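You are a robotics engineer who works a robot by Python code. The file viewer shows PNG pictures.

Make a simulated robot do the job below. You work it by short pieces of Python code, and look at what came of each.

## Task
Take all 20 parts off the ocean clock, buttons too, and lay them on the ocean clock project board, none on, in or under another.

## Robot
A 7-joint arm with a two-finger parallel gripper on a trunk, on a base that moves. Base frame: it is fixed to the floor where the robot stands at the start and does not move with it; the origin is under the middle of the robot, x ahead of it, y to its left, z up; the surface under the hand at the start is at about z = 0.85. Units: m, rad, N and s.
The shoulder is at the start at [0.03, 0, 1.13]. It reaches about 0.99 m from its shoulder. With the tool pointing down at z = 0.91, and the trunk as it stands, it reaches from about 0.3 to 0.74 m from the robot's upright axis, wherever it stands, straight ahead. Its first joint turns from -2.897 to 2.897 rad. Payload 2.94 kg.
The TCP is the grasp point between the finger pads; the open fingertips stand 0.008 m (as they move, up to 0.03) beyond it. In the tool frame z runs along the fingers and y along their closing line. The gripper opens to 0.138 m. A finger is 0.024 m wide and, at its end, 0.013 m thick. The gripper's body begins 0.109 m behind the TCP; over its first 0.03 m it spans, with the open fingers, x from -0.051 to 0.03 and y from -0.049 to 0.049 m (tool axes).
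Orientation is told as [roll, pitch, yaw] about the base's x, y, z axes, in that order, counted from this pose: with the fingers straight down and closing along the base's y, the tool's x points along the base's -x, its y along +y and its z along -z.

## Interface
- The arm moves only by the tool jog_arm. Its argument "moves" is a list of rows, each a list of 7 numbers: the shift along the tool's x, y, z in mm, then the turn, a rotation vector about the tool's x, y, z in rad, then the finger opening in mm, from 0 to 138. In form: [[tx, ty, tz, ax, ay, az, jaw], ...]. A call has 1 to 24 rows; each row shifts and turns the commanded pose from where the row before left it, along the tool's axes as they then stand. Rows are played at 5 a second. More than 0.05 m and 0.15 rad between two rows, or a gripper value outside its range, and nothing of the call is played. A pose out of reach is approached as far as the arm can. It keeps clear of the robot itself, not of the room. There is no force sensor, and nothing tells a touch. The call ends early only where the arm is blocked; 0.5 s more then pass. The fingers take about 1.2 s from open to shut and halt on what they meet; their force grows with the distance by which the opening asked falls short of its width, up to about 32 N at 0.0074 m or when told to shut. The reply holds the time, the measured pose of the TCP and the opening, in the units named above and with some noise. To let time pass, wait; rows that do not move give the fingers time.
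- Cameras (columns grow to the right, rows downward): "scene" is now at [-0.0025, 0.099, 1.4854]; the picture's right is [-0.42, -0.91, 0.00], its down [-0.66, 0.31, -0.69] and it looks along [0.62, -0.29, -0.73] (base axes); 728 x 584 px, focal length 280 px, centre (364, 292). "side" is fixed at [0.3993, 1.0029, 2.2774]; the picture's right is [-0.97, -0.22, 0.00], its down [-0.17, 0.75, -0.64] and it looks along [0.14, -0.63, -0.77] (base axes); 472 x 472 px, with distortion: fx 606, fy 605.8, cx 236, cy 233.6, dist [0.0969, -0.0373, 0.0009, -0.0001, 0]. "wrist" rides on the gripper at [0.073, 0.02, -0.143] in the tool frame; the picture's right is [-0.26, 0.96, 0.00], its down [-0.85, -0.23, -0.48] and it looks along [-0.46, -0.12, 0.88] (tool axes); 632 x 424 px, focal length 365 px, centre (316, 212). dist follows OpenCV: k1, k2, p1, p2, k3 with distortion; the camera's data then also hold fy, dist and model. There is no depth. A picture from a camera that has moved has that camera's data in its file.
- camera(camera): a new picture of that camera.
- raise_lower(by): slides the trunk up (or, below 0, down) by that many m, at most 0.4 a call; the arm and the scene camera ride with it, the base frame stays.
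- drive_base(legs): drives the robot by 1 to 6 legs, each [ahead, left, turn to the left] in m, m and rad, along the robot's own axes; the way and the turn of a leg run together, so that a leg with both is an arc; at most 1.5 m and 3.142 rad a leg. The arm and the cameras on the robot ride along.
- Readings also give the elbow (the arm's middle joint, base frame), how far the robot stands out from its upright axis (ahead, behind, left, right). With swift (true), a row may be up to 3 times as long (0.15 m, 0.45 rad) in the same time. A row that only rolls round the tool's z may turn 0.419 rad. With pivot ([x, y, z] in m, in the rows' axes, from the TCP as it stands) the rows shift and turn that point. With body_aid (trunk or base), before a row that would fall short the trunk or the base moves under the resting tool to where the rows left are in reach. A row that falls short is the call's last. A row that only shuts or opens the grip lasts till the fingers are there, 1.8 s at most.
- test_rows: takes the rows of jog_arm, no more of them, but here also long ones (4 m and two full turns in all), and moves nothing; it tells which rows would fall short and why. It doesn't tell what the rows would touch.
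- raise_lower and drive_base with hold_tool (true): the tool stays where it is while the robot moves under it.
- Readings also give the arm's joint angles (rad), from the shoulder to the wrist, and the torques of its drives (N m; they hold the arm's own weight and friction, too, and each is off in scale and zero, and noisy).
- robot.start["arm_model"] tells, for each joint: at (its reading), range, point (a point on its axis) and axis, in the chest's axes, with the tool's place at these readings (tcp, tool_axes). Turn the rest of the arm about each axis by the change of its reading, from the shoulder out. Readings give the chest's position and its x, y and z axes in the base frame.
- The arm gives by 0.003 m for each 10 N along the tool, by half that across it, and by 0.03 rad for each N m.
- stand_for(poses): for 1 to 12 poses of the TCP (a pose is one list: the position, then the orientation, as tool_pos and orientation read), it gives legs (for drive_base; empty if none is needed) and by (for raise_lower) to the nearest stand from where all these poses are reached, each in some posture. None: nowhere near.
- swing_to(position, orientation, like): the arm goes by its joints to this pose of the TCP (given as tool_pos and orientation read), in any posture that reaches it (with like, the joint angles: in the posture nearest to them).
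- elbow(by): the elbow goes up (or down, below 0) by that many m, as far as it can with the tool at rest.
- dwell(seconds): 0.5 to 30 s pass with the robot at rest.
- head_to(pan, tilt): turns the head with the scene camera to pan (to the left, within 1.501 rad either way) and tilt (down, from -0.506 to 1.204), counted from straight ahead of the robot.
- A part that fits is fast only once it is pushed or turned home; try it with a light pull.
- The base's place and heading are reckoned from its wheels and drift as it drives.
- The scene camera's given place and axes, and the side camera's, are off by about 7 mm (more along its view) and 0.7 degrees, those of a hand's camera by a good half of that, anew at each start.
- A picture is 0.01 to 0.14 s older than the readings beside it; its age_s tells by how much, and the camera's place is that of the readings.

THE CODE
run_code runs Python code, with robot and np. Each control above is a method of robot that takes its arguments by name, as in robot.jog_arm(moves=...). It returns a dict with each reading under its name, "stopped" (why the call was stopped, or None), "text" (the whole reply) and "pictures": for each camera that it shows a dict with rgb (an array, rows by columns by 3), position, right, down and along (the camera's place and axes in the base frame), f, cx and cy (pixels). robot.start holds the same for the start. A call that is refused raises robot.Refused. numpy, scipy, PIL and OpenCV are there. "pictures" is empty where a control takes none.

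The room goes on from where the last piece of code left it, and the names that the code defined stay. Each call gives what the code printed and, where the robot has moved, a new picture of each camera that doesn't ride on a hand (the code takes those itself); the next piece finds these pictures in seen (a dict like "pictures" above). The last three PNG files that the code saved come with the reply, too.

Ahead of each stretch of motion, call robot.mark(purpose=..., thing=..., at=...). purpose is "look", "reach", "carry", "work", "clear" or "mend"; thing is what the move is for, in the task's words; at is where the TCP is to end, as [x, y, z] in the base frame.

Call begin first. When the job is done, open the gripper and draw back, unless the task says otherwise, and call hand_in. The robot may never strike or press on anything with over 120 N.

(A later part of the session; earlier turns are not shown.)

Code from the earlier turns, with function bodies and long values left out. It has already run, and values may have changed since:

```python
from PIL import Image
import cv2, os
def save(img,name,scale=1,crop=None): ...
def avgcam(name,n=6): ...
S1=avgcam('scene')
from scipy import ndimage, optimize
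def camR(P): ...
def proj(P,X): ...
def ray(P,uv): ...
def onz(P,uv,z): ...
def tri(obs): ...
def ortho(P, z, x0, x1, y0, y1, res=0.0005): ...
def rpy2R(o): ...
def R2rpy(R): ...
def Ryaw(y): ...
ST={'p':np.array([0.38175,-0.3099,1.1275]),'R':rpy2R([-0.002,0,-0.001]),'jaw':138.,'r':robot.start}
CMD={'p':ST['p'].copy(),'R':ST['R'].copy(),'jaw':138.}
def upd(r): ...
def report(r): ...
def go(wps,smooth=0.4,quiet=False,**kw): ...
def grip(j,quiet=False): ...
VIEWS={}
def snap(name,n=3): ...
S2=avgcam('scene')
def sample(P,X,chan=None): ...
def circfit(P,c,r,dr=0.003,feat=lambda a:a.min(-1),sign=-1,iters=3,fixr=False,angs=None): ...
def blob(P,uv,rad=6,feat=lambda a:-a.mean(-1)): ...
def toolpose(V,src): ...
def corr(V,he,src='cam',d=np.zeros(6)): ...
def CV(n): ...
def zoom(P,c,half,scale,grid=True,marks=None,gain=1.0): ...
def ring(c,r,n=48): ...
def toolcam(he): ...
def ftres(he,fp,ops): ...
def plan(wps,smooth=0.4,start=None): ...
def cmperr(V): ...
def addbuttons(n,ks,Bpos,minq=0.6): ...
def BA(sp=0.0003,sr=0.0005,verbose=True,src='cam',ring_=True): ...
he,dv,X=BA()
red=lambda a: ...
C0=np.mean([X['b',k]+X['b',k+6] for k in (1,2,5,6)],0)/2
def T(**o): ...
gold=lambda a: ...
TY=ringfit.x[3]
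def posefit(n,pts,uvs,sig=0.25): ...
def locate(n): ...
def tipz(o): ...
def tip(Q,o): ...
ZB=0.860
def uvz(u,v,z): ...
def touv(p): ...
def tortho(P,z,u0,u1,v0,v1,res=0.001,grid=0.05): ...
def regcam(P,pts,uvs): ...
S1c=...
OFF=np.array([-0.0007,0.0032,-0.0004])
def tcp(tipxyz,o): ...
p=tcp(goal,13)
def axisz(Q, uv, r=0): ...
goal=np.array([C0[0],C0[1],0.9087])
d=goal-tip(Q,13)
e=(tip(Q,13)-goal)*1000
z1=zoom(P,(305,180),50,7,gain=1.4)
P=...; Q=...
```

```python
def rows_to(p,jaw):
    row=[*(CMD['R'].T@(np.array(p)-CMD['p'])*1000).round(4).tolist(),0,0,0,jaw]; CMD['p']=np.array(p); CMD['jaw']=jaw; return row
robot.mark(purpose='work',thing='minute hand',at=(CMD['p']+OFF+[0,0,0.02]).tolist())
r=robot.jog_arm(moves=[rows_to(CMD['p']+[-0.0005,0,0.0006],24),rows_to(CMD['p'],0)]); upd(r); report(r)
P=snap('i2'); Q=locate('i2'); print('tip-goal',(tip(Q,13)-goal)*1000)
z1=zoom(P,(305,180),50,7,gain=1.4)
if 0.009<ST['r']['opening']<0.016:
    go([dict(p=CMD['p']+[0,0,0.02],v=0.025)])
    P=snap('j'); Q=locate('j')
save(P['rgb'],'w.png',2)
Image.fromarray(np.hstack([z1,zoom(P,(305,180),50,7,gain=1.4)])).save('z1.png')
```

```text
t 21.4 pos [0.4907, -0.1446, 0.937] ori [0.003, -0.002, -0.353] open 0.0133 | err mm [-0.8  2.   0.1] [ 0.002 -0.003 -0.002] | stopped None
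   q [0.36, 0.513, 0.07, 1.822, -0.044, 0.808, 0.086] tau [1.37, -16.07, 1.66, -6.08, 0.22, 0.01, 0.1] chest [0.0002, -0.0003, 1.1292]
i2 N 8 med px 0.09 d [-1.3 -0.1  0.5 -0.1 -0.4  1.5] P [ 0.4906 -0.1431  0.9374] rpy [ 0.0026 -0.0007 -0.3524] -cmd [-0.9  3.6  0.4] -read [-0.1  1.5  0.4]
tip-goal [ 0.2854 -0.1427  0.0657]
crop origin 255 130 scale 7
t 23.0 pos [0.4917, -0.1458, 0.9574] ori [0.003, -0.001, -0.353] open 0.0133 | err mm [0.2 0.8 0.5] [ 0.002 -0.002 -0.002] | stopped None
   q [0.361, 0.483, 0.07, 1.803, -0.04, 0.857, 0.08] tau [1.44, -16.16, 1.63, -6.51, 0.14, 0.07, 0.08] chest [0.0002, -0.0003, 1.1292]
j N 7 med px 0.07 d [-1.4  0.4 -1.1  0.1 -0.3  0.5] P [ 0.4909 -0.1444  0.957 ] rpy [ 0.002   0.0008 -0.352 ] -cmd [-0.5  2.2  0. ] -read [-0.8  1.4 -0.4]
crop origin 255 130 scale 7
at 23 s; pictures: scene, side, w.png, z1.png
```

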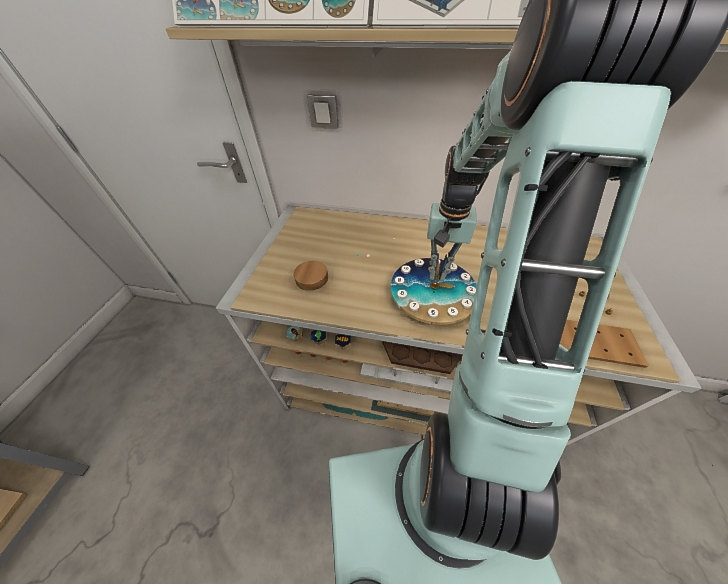

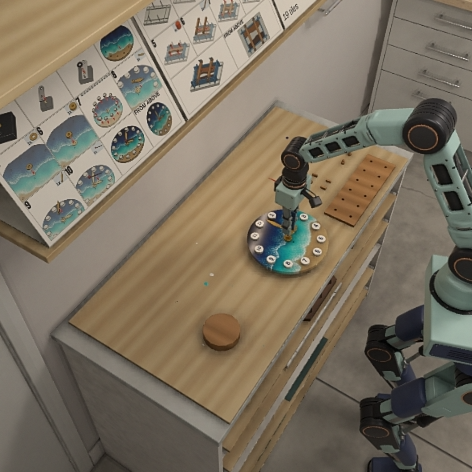

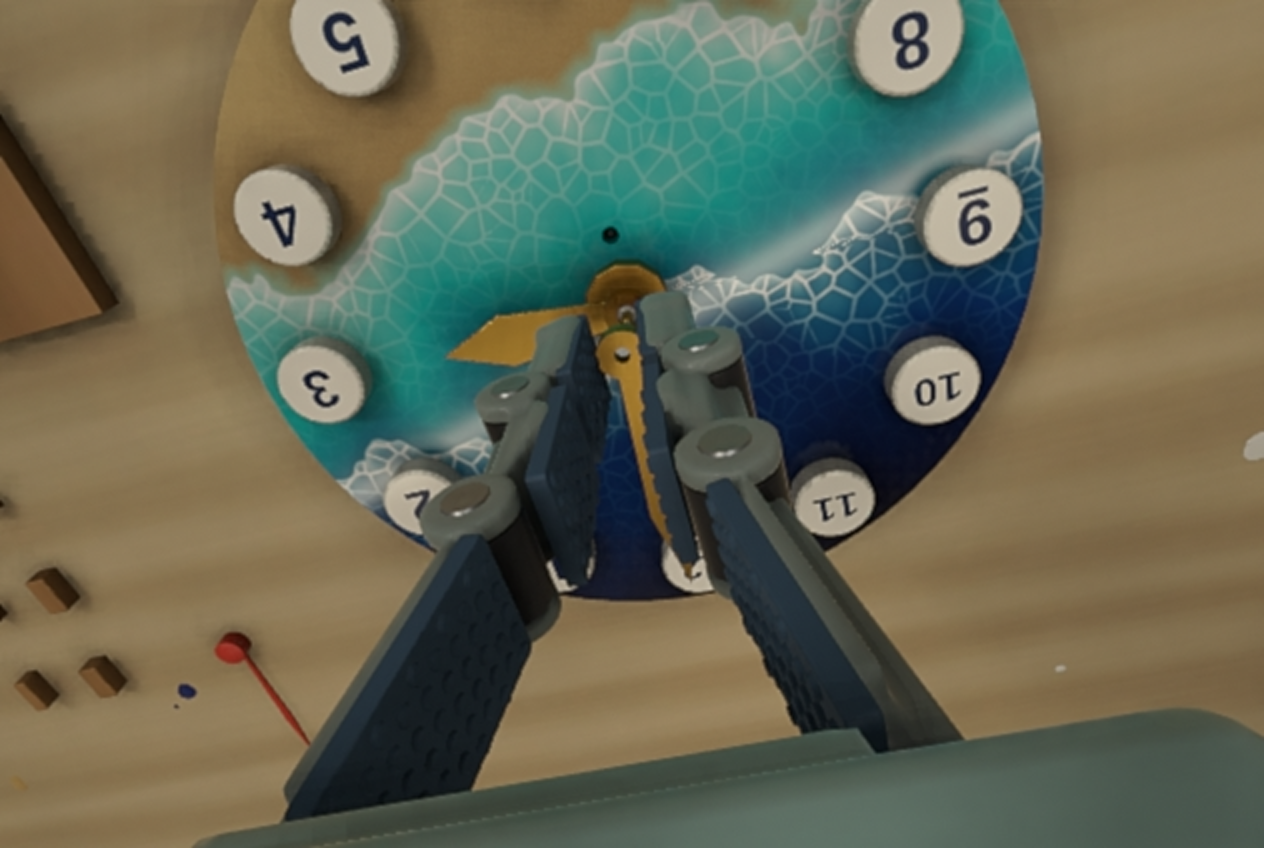

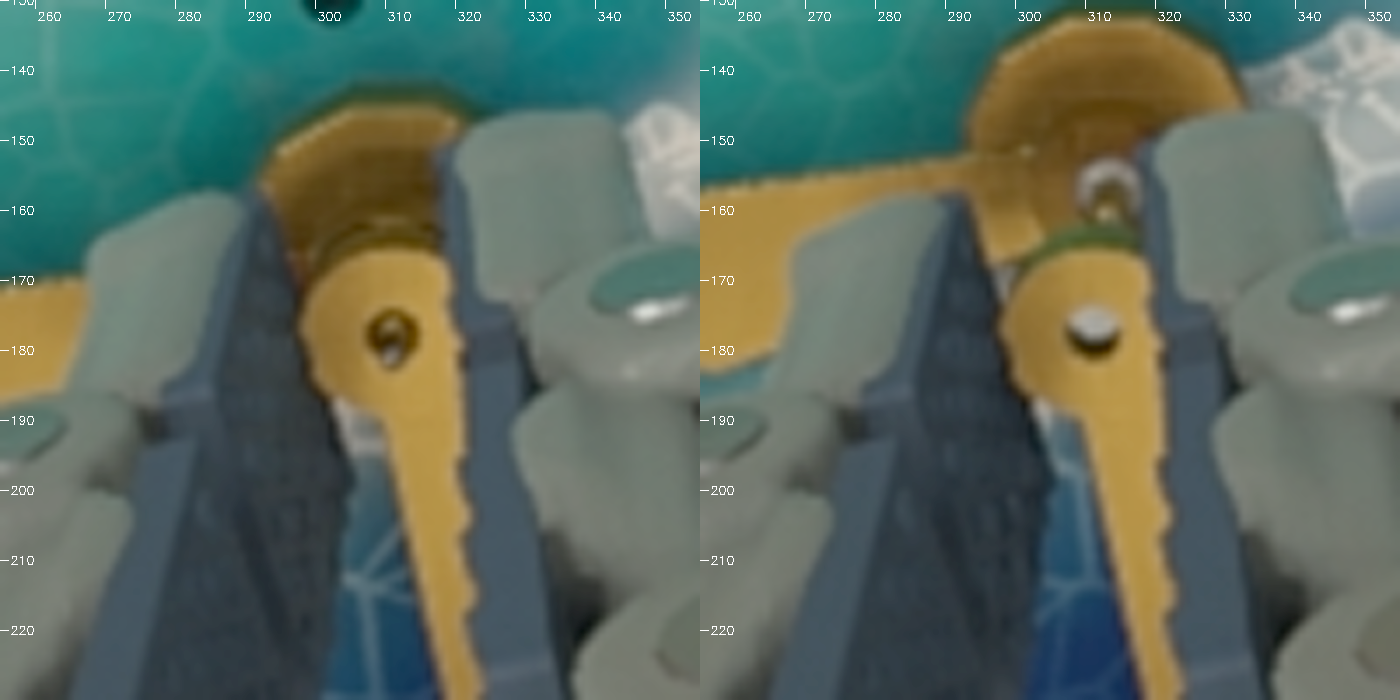

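```python
print('hour hub top',axisz(CV('j'),(313.3,156.8)))
OFF=np.array([-0.0005,0.0034,-0.0002])
g=uvz(0.12,-0.17,ZB+0.0008); p=tcp(g,13)
robot.mark(purpose='carry',thing='minute hand',at=(p+OFF).tolist())
go([dict(p=p+[0,0,0.064]),dict(p=p+[0,0,0.012],v=0.12),dict(p=p,v=0.03)])
P=snap('k'); cmperr(P); z0=zoom(P,(310,215),90,4,gain=1.4)
robot.mark(purpose='clear',thing='minute hand',at=(CMD['p']+OFF+[0,0,0.05]).tolist())
grip(24,quiet=True)
P=snap('k2'); z1=zoom(P,(310,215),90,4,gain=1.4)
goal=np.array([C0[0],C0[1],0.9025]); p=tcp(goal,13)
robot.mark(purpose='reach',thing='hour hand',at=(p+OFF).tolist())
go([dict(p=CMD['p']+[0,0,0.03],v=0.12),dict(p=CMD['p']+[0,0,0.065],yaw=TY-0.15),dict(p=p+[0,0,0.035],yaw=TY-np.pi/2),dict(p=p+[0,0,0.018],v=0.08)])
P=snap('l'); cmperr(P); Q=locate('l'); save(P['rgb'],'w.png',2)
Image.fromarray(np.hstack([z0,z1])).save('z1.png')
Image.fromarray(zoom(P,(312,165),30,15,gain=1.4)).save('z2.png')
```

```text
hour hub top (0.9046, array([0.3, 0. ]))
t 25.4 pos [0.5459, -0.345, 0.8906] ori [0.003, -0.002, -0.353] open 0.0133 | err mm [0.9 2.2 1. ] [ 0.002 -0.003 -0.002] | stopped None
   q [0.606, 0.916, 0.028, 1.222, -0.023, 1.002, -0.223] tau [0.91, -21.69, 1.3, -6.48, 0.02, -0.08, 0.14] chest [0.0002, -0.0003, 1.1292]
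cam-pose [ 0.5457 -0.3434  0.8906] [-0.0005 -0.0007 -0.3517] minus cmd [0.7 3.8 1. ] [-0.0007 -0.0005 -0.0006] minus read [-0.2  1.6 -0. ]
crop origin 220 125 scale 4
crop origin 220 125 scale 4
t 29.7 pos [0.4907, -0.145, 0.9495] ori [0.0, 0.002, -1.916] open 0.0242 | err mm [-0.1  1.3  0.2] [ 0.002 -0.001  0.006] | stopped None
   q [0.082, 0.506, -0.283, 1.813, 0.183, 0.848, 1.464] tau [1.63, -16.32, 0.09, -6.18, 0.21, -0.03, 0.03] chest [0.0002, -0.0003, 1.1289]
cam-pose [ 0.4896 -0.1444  0.949 ] [ 0.0018  0.0032 -1.9178] minus cmd [-1.3  1.9 -0.3] [ 0.0024 -0.0028  0.0042] minus read [-1.1  0.6 -0.5]
l N 5 med px 0.07 d [-0.   0.5  0.6 -0.2  0.4  1.4] P [ 0.4895 -0.1439  0.9496] rpy [ 0.0015  0.0028 -1.9164] -cmd [-1.3  2.4  0.3] -read [-1.2  1.1  0.1]
crop origin 282 135 scale 15
at 30 s; pictures: scene, side, w.png, z1.png, z2.png
```

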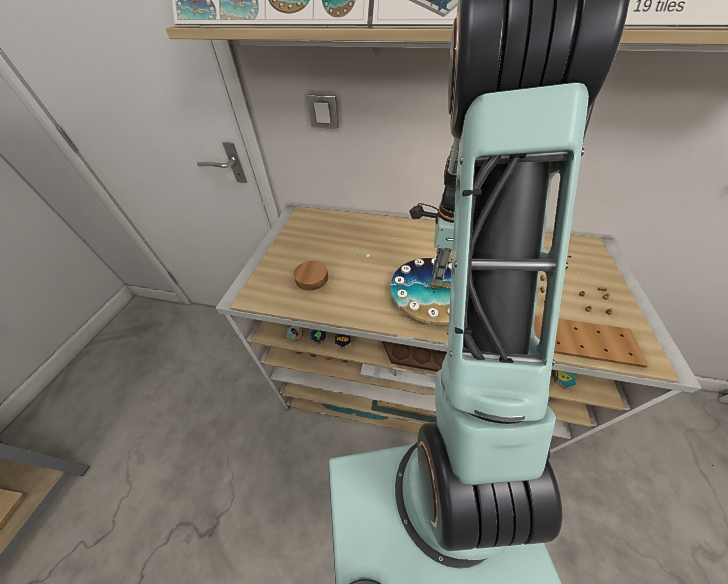

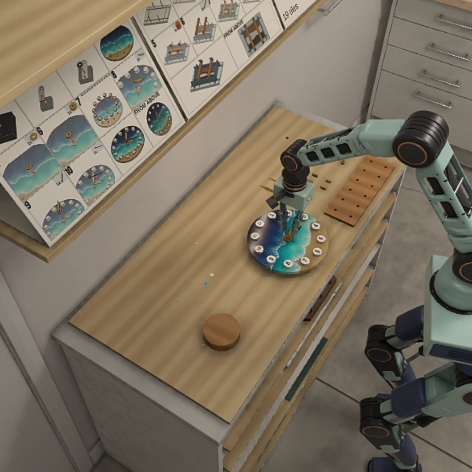

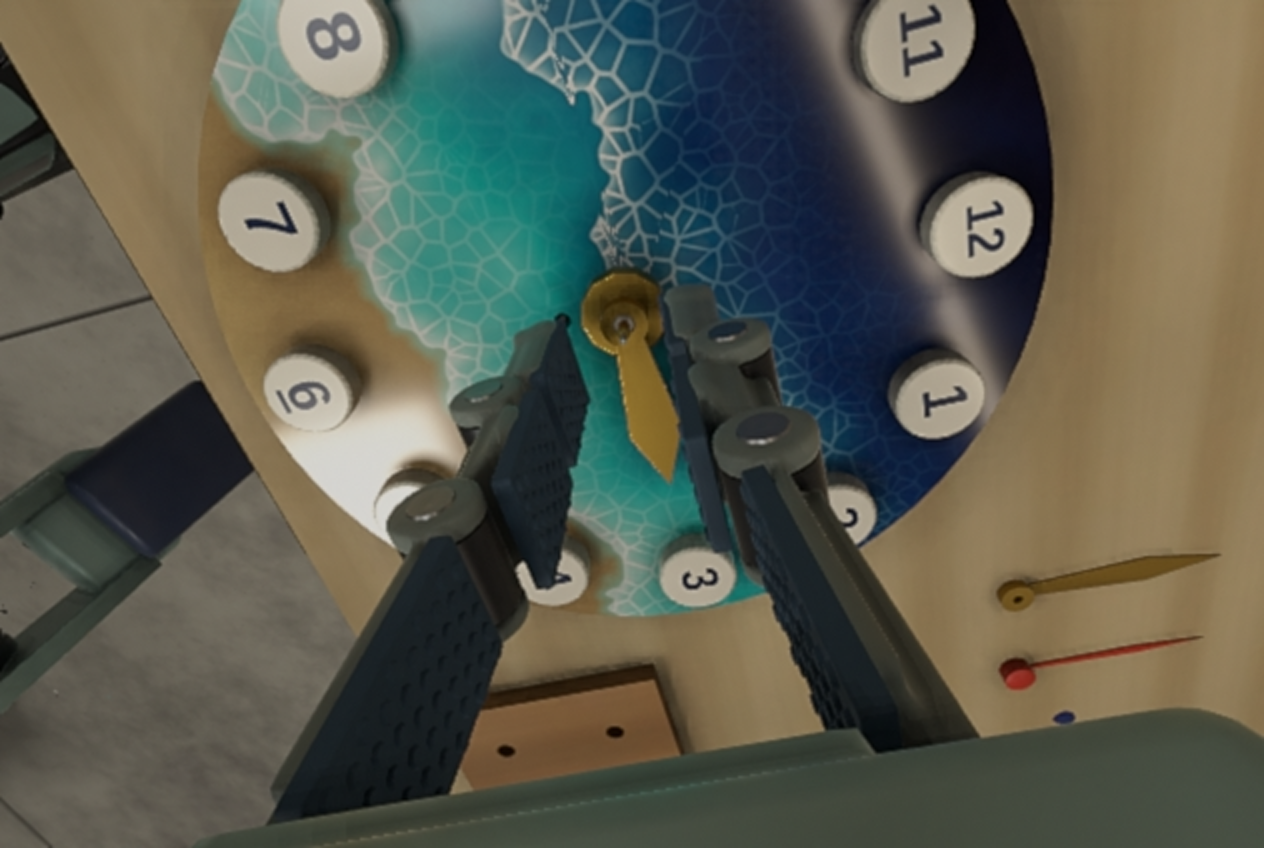

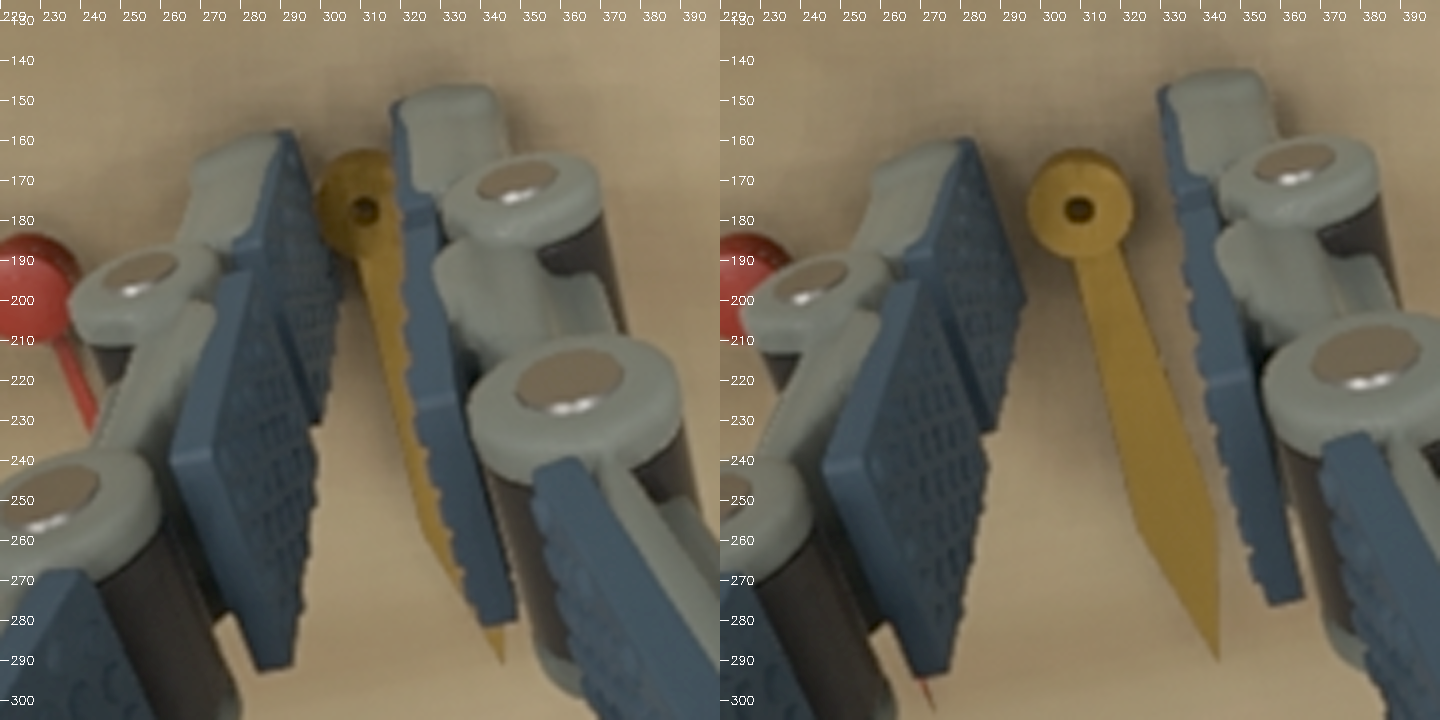

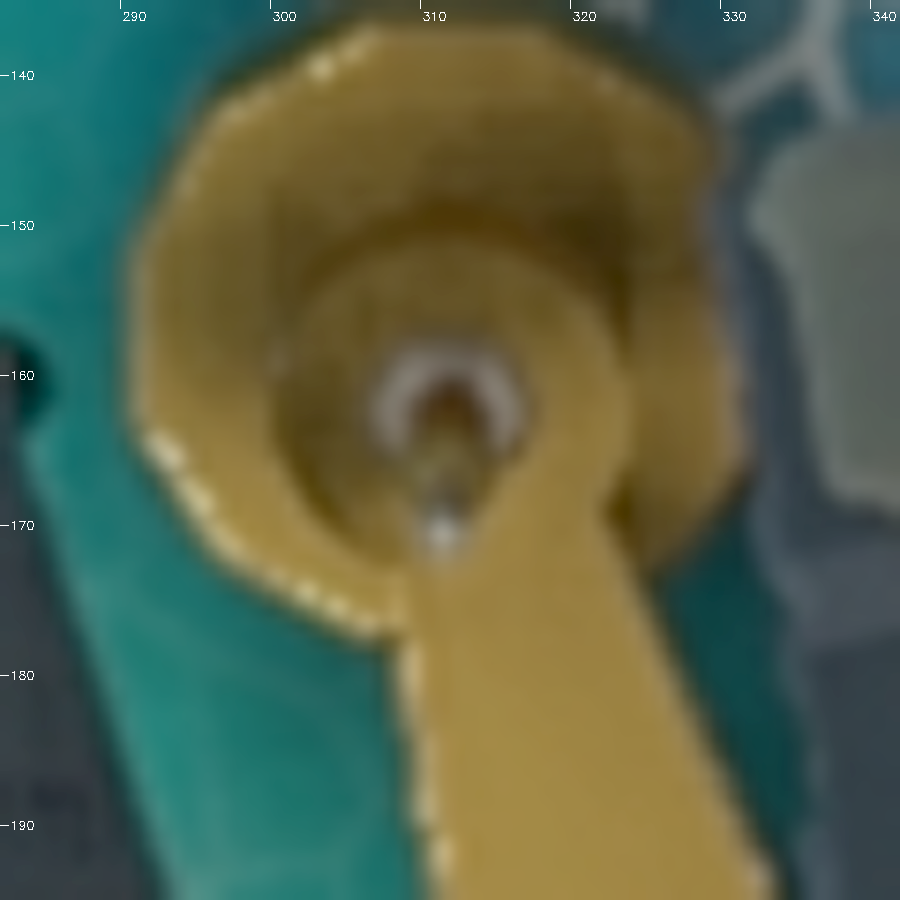

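```python
Q=CV('l')
zt=axisz(Q,(311.8,162.4)); print('hour hub top',zt,'rim',axisz(Q,(311.8,150.8),0.0069))
for z in (0.896,0.898,0.900):
    print(z,[ (lambda f:((touv(f[0])[:2]*1000).round(2),float(round(f[1],4)),float(round(f[2],2))))(circfit(CV(n),[C0[0],C0[1],z],0.0126,dr=0.002,feat=lambda a:a[...,0])) for n in ('l','h','i','d','f')])
goal=np.array([C0[0],C0[1],0.9008])
p=goal+[0,0,tipz(13)]-np.array([-0.001,0.0028,0.0])
go([dict(p=p,v=0.04)])
P=snap('m'); Q=locate('m'); e=(tip(Q,13)-goal)*1000; print('tip-goal',e)
z1=zoom(P,(305,180),50,7,gain=1.4)
if abs(e[2])<0.9 and np.abs(e[:2]).max()<1.6 and 0.904<zt[0]<0.907:
    robot.mark(purpose='work',thing='hour hand',at=(CMD['p']+OFF+[0,0,0.025]).tolist())
    grip(0)
    if 0.009<ST['r']['opening']<0.016:
        go([dict(p=CMD['p']+[0,0,0.01],v=0.02),dict(p=CMD['p']+[0,0,0.027],v=0.04)])
        P=snap('n'); Q=locate('n')
save(P['rgb'],'w.png',2)
Image.fromarray(np.hstack([z1,zoom(P,(305,180),50,7,gain=1.4)])).save('z1.png')
```

```text
hour hub top (0.9056, array([0.2, 0. ])) rim (0.9065, array([0.7, 0. ]))
0.896 [(array([-0.47, -0.72]), 0.0123, 0.74), (array([ 0.38, -0.33]), 0.012, 0.65), (array([ 0.62, -0.48]), 0.0122, 0.68), (array([-0.59, -0.77]), 0.0123, 0.61), (array([-0.3 , -0.79]), 0.0124, 0.61)]
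0.898 [(array([-0.25, -0.02]), 0.0122, 0.74), (array([-0.31, -0.11]), 0.0119, 0.65), (array([-0.13, -0.22]), 0.0121, 0.68), (array([-0.35, -0.03]), 0.0121, 0.62), (array([-0.07, -0.15]), 0.0123, 0.61)]
0.9 [(array([-0.03,  0.67]), 0.0121, 0.74), (array([-1.01,  0.11]), 0.0118, 0.65), (array([-0.87,  0.03]), 0.0119, 0.68), (array([-0.1 ,  0.69]), 0.012, 0.64), (array([0.15, 0.51]), 0.0122, 0.61)]
t 30.9 pos [0.4923, -0.1444, 0.9305] ori [0.0, 0.002, -1.916] open 0.0242 | err mm [1.  1.3 1.1] [ 0.002 -0.001  0.006] | stopped None
   q [0.087, 0.541, -0.274, 1.82, 0.197, 0.806, 1.456] tau [1.43, -16.16, 0.11, -5.88, 0.19, -0.11, 0.07] chest [0.0002, -0.0003, 1.1289]
m N 5 med px 0.08 d [-0.2 -0.3 -0.9 -0.1  0.3  0.6] P [ 0.4912 -0.1429  0.9304] rpy [ 0.0016  0.0013 -1.916 ] -cmd [-0.1  2.7  1. ] -read [-1.1  1.5 -0.1]
tip-goal [ 0.927  -0.0485  1.0433]
crop origin 255 130 scale 7
crop origin 255 130 scale 7
at 31 s; pictures: scene, side, w.png, z1.png
```

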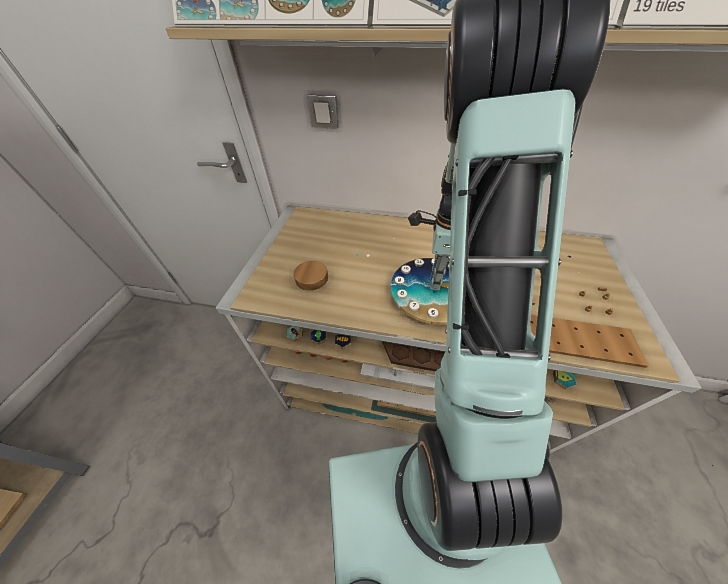

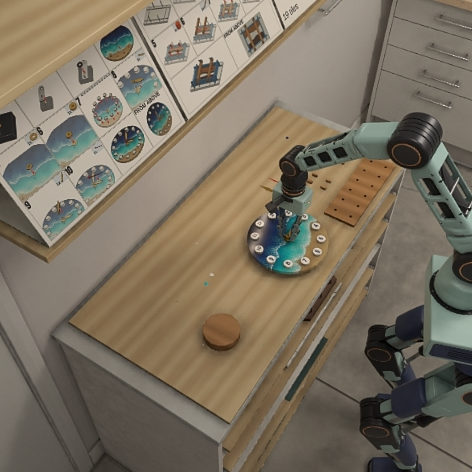

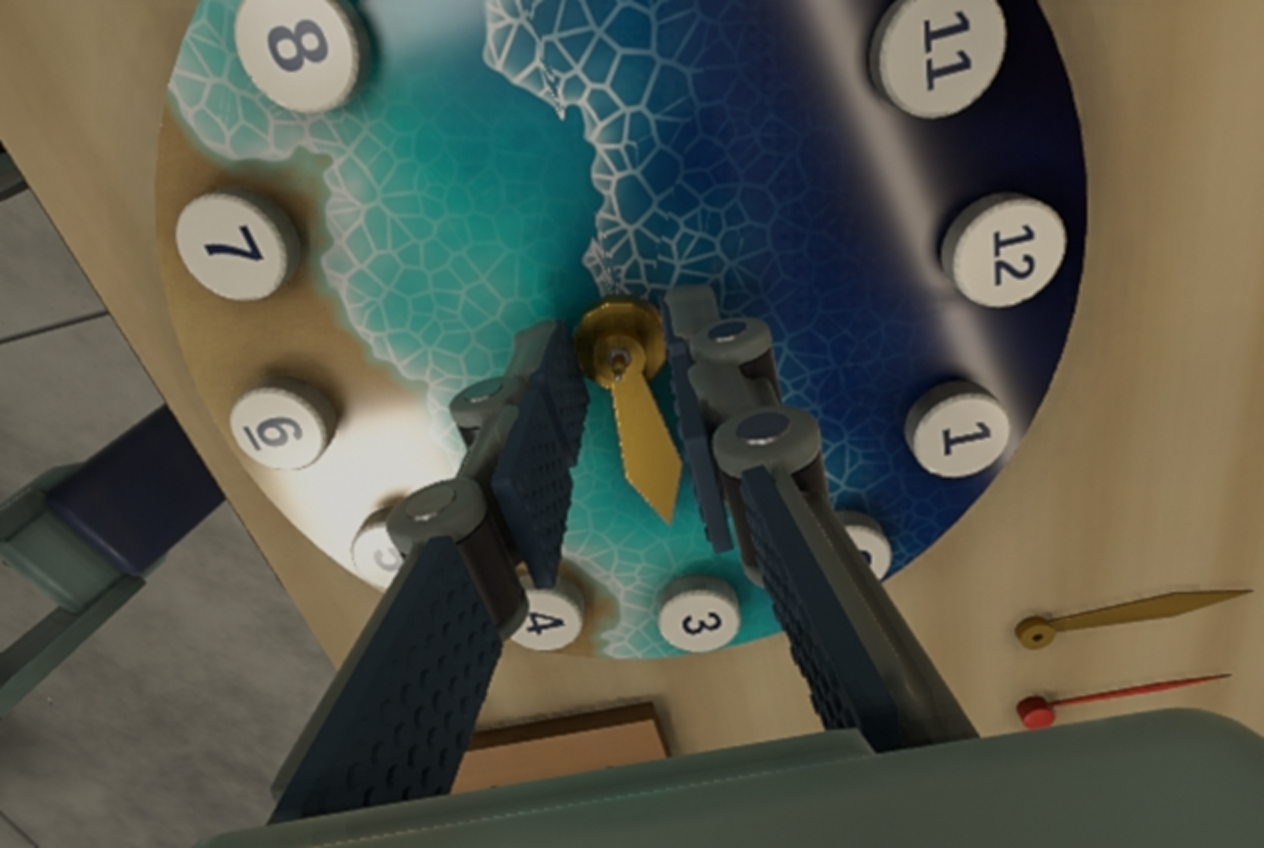

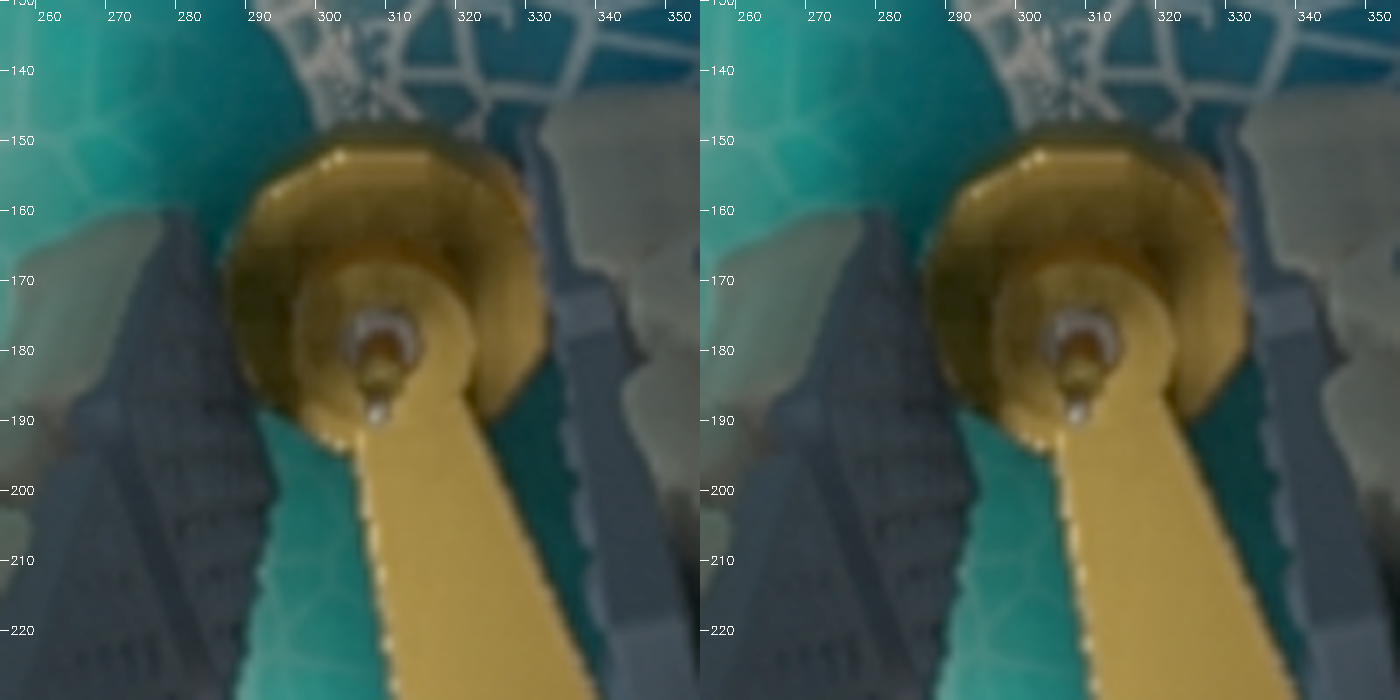

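```python
robot.mark(purpose='work',thing='hour hand',at=(CMD['p']+OFF+[0,0,0.027]).tolist())
grip(0)
if 0.009<ST['r']['opening']<0.016:
    go([dict(p=CMD['p']+[0,0,0.01],v=0.02),dict(p=CMD['p']+[0,0,0.027],v=0.04)])
P=snap('n'); Q=locate('n')
save(P['rgb'],'w.png',2)
Image.fromarray(zoom(P,(305,180),50,9,gain=1.4)).save('z1.png')
```

```text
t 31.7 pos [0.4922, -0.1433, 0.9299] ori [-0.002, 0.003, -1.922] open 0.0132 | err mm [0.9 2.4 0.5] [ 0.004  0.001 -0.   ] | stopped None
   q [0.087, 0.543, -0.276, 1.822, 0.199, 0.805, 1.461] tau [1.53, -17.66, -0.38, -7.21, 0.13, -0.44, 0.05] chest [0.0002, -0.0003, 1.1289]
t 33.4 pos [0.4917, -0.1429, 0.9572] ori [-0.002, 0.003, -1.922] open 0.0132 | err mm [0.4 2.8 0.8] [ 0.004  0.001 -0.   ] | stopped None
   q [0.075, 0.497, -0.29, 1.805, 0.183, 0.864, 1.473] tau [1.07, -16.13, -0.28, -6.26, 0.07, 0.02, 0.12] chest [0.0002, -0.0003, 1.1289]
n N 6 med px 0.17 d [ 0.1  0.  -0.7 -0.   0.1  0.4] P [ 0.4906 -0.1427  0.9562] rpy [ 0.0014  0.0028 -1.922 ] -cmd [-0.8  3.  -0.2] -read [-1.1  0.2 -1. ]
crop origin 255 130 scale 9
at 33 s; pictures: scene, side, w.png, z1.png
```

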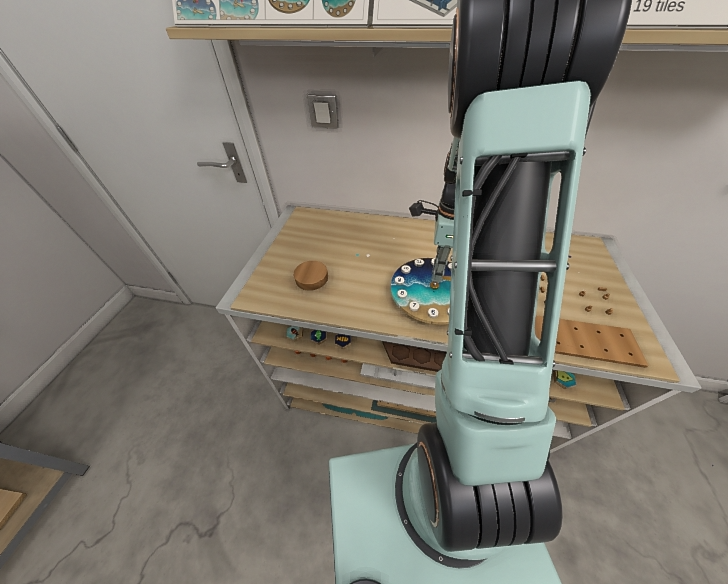

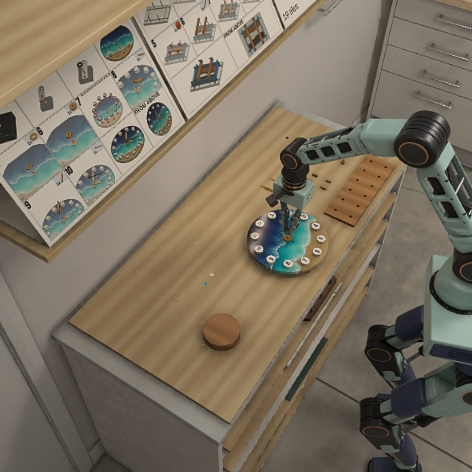

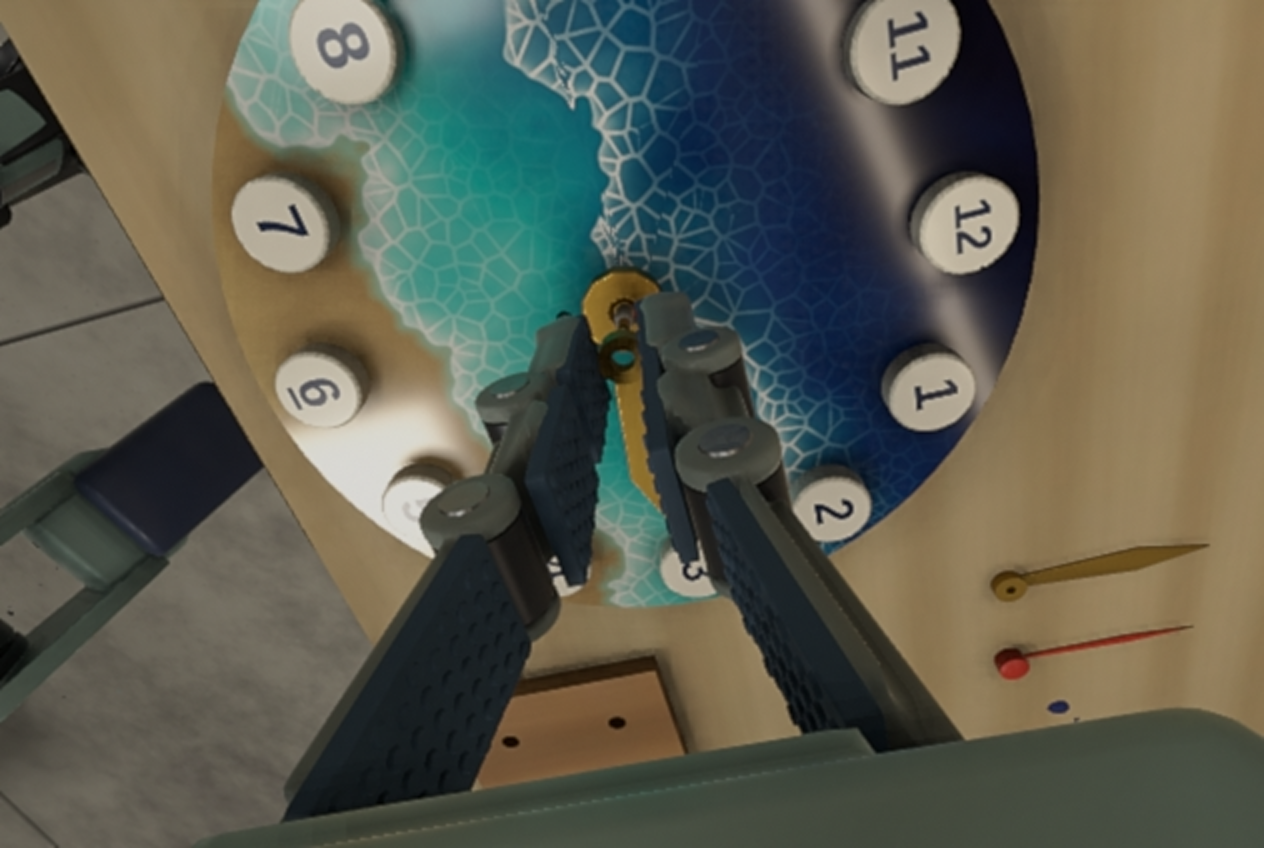

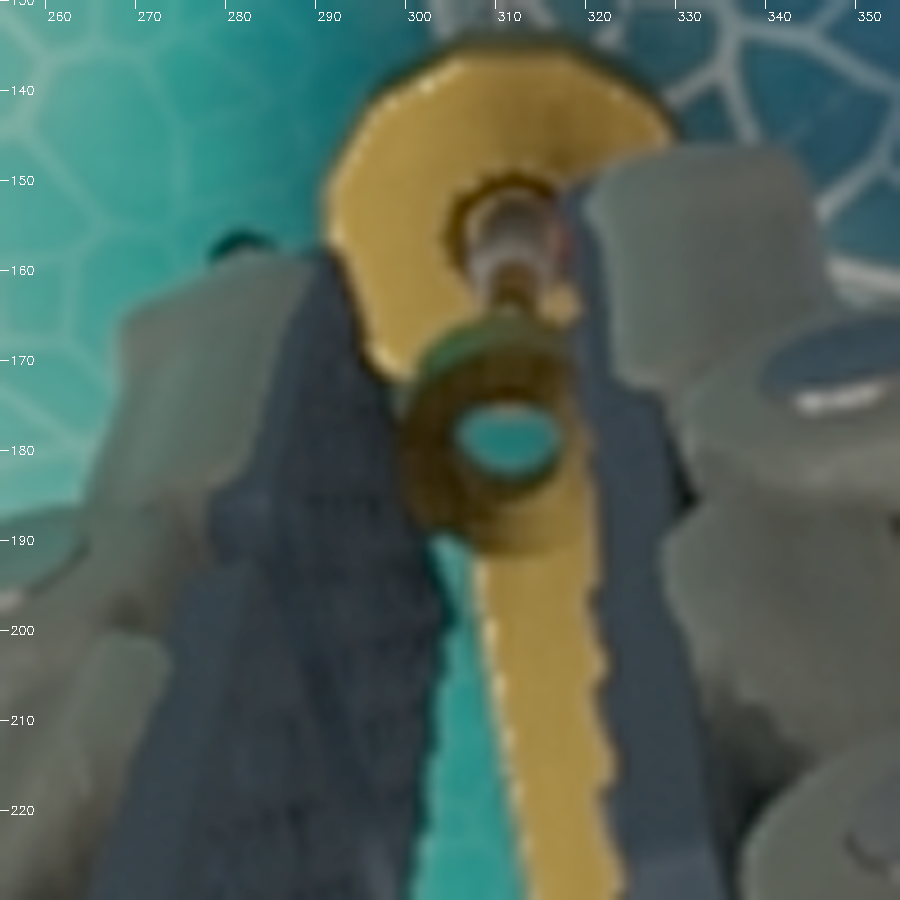

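```python
TC=toolcam(he)
def fingerside(n,x,res=0.0002):
    P=dict(TC); P['rgb']=VIEWS[n]['rgb']
    zs=np.arange(-0.10,0.04,res); ys=np.arange(-0.07,0.07,res); Y,Z=np.meshgrid(ys,zs)
    uv=proj(P,np.c_[np.full(Y.size,x),Y.ravel(),Z.ravel()]).astype(np.float32)-0.5
    a=cv2.remap(P['rgb'],uv[:,0].reshape(Y.shape),uv[:,1].reshape(Y.shape),cv2.INTER_CUBIC)
    a=(255*(a/255.)**0.7).astype(np.uint8)
    for z in np.arange(-0.10,0.04,0.01):
        y=int(round((z+0.1)/res)); cv2.putText(a,'%d'%round(z*1000),(2,y+4),0,0.4,(255,255,255))
        for yy in np.arange(-0.07,0.07,0.01): cv2.circle(a,(int(round((yy+0.07)/res)),y),1,(255,0,0),-1)
    for yy in np.arange(-0.07,0.07,0.01): cv2.putText(a,'%d'%round(yy*1000),(int(round((yy+0.07)/res))-10,690),0,0.4,(255,255,255))
    return a
Image.fromarray(np.hstack([fingerside('k',0.0135),fingerside('k2',0.0135)])).save('z1.png')
# the knuckle caps' depth from their shift between two openings
Image.fromarray(np.hstack([zoom(S1,(690,425),60,7),zoom(S2,(436,305),35,12)])).save('z2.png')
Image.fromarray(zoom(VIEWS['g'],(600,30),32,14,gain=1.8)).save('z3.png')
for n in ('c','d','h','i','l','m'):
    f=circfit(CV(n),[C0[0],C0[1],0.8915],0.12,dr=0.004,feat=lambda a:a[...,2]-a[...,0],angs=np.linspace(0,2*np.pi,360))
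    if f: print(n,touv(f[0]),f[1],f[2])
```

```text
crop origin 608 365 scale 7
crop origin 401 270 scale 12
crop origin 568 0 scale 14
c [-0.0001  0.0006  0.8915] 0.11925972305933796 0.39166666666666666
d [-0.0001  0.0006  0.8915] 0.11910678878223704 0.3972222222222222
h [-0.001   0.0001  0.8915] 0.11916606547471235 0.4444444444444444
i [-0.001   0.0002  0.8915] 0.11908415685200989 0.45
l [-0.0001  0.0007  0.8915] 0.11910537983125569 0.4166666666666667
m [0.     0.0007 0.8915] 0.11905221047772872 0.37777777777777777
at 33 s; pictures: z1.png, z2.png, z3.png
```

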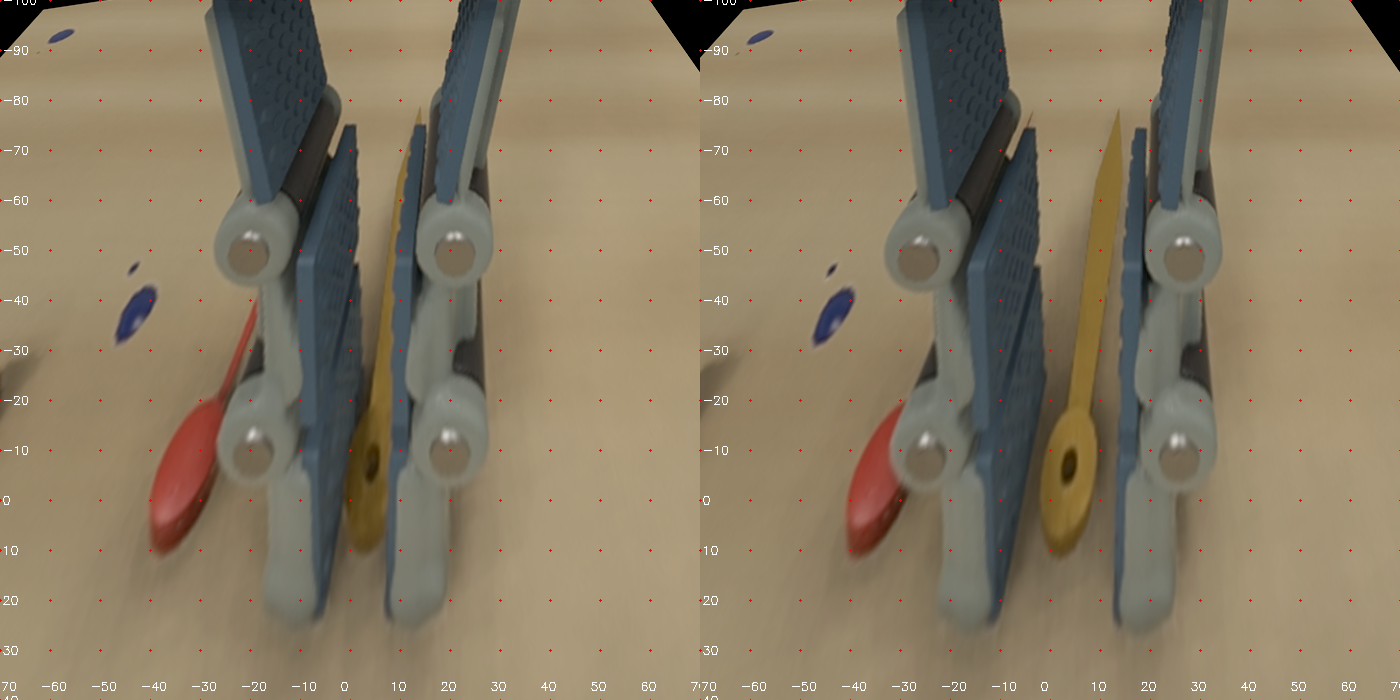

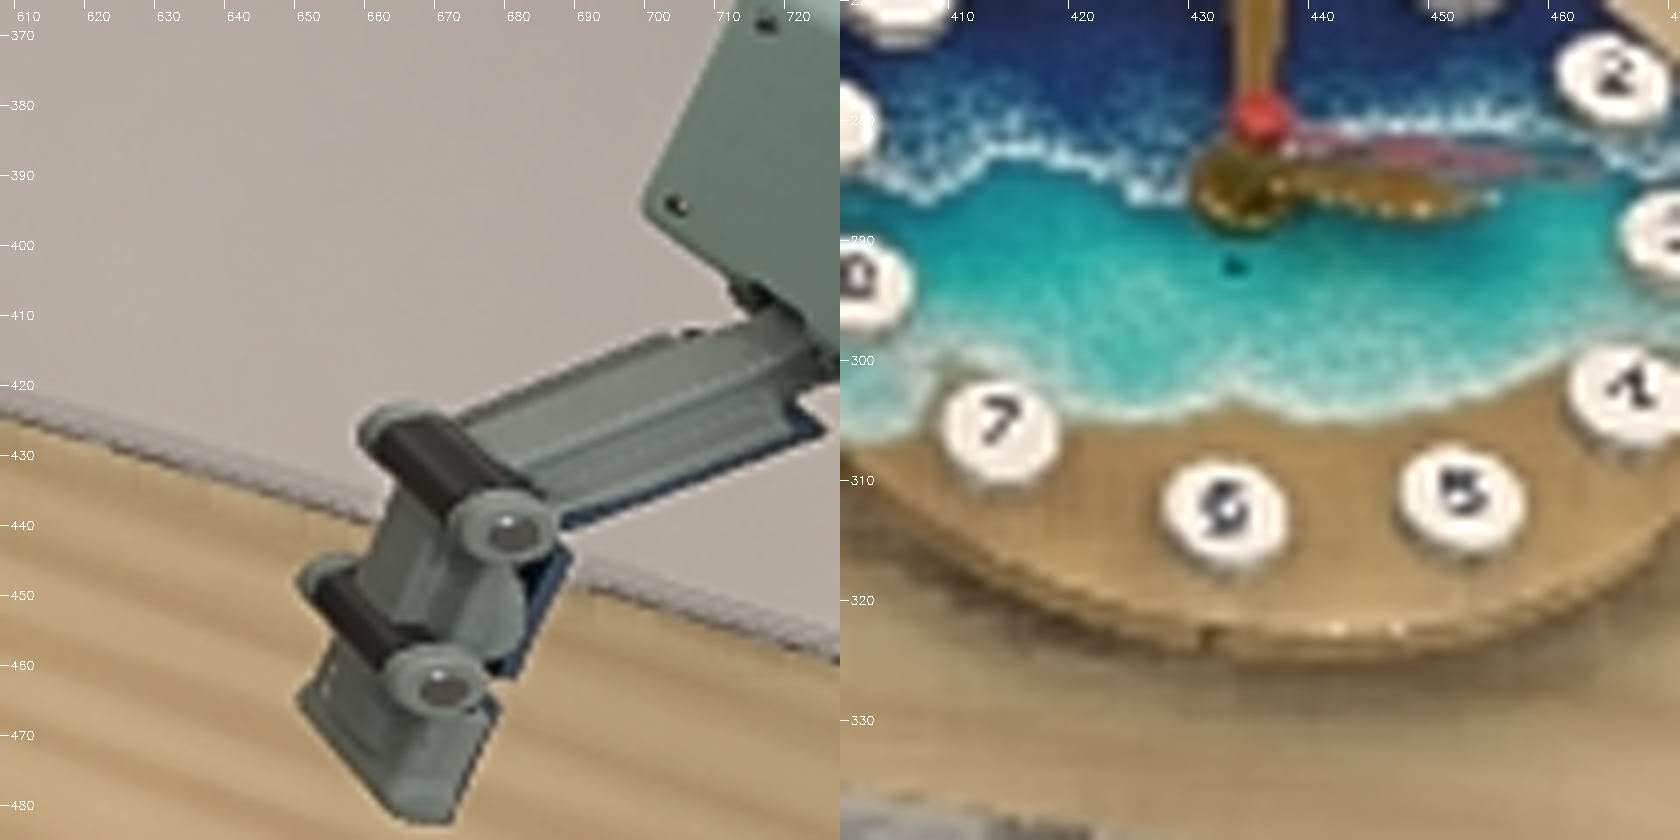

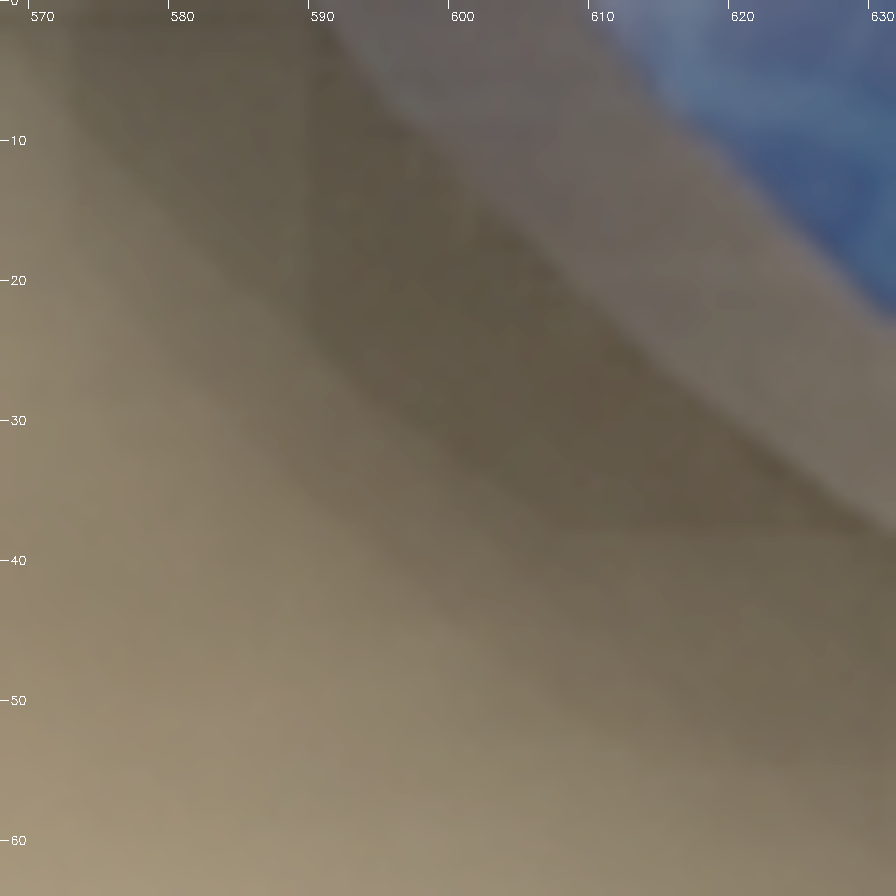

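```python
def oncyl(Q,uv,r,c=None,far=False):
    c=C0 if c is None else c
    d=ray(Q,uv)[0]; o=Q['position'][:2]-c[:2]; a=d[:2]@d[:2]; b=o@d[:2]; t=(-b+(1 if far else -1)*np.sqrt(b*b-a*(o@o-r*r)))/a
    return Q['position']+t*d
for z in (0.8915,0.8925,0.8935,0.8945):
    print(z,[(lambda f:((touv(f[0])[:2]*1000).round(2),round(float(f[1]),4)))(circfit(CV(n),[C0[0],C0[1],z],0.119,dr=0.003,feat=lambda a:a[...,2]-a[...,0],angs=np.linspace(0,2*np.pi,360))) for n in ('a','b','d','i')])
for uv in [(609.5,0),(620,11),(631.5,22.5),(591,0),(600,12),(615,26),(631,38)]: print(uv,touv(oncyl(CV('g'),uv,0.1185)))
for n in ('k','k2'): Image.fromarray(zoom(VIEWS[n],(560,70),70,7,gain=1.6)).save('z3.png')
print(touv(oncyl(S1c,np.array((627,1055))/9+[465,440],0.1185)),touv(oncyl(S1c,np.array((620,1080))/9+[465,440],0.1185)))
print(touv(oncyl(S1c,np.array((960,1147))/9+[465,440],0.1185)),touv(oncyl(S1c,np.array((955,1180))/9+[465,440],0.1185)))
```

```text
0.8915 [(array([-1.08,  0.09]), 0.1195), (array([-0.48,  0.61]), 0.1195), (array([-0.05,  0.59]), 0.1191), (array([-1.03,  0.18]), 0.1191)]
0.8925 [(array([-1.28,  0.04]), 0.1192), (array([-0.52,  0.8 ]), 0.119), (array([0.06, 0.94]), 0.1185), (array([-1.39,  0.3 ]), 0.1185)]
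0.8935 [(array([-1.48, -0.01]), 0.1188), (array([-0.57,  0.98]), 0.1186), (array([0.18, 1.29]), 0.1179), (array([-1.74,  0.42]), 0.1178)]
0.8945 [(array([-1.69, -0.06]), 0.1184), (array([-0.61,  1.17]), 0.1182), (array([0.3 , 1.64]), 0.1173), (array([-2.1 ,  0.54]), 0.1172)]
(609.5, 0) [ 0.0743 -0.0923  0.8858]
(620, 11) [ 0.0789 -0.0884  0.8859]
(631.5, 22.5) [ 0.084  -0.0836  0.8855]
(591, 0) [ 0.074  -0.0926  0.8763]
(600, 12) [ 0.0793 -0.0881  0.875 ]
(615, 26) [ 0.086  -0.0815  0.8743]
(631, 38) [ 0.0924 -0.0742  0.8733]
crop origin 490 0 scale 7
crop origin 490 0 scale 7
[-0.1185  0.0003  0.8868] [-0.1185  0.0001  0.8786]
[-0.1041 -0.0565  0.8869] [-0.1034 -0.058   0.876 ]
at 33 s; pictures: z3.png
```

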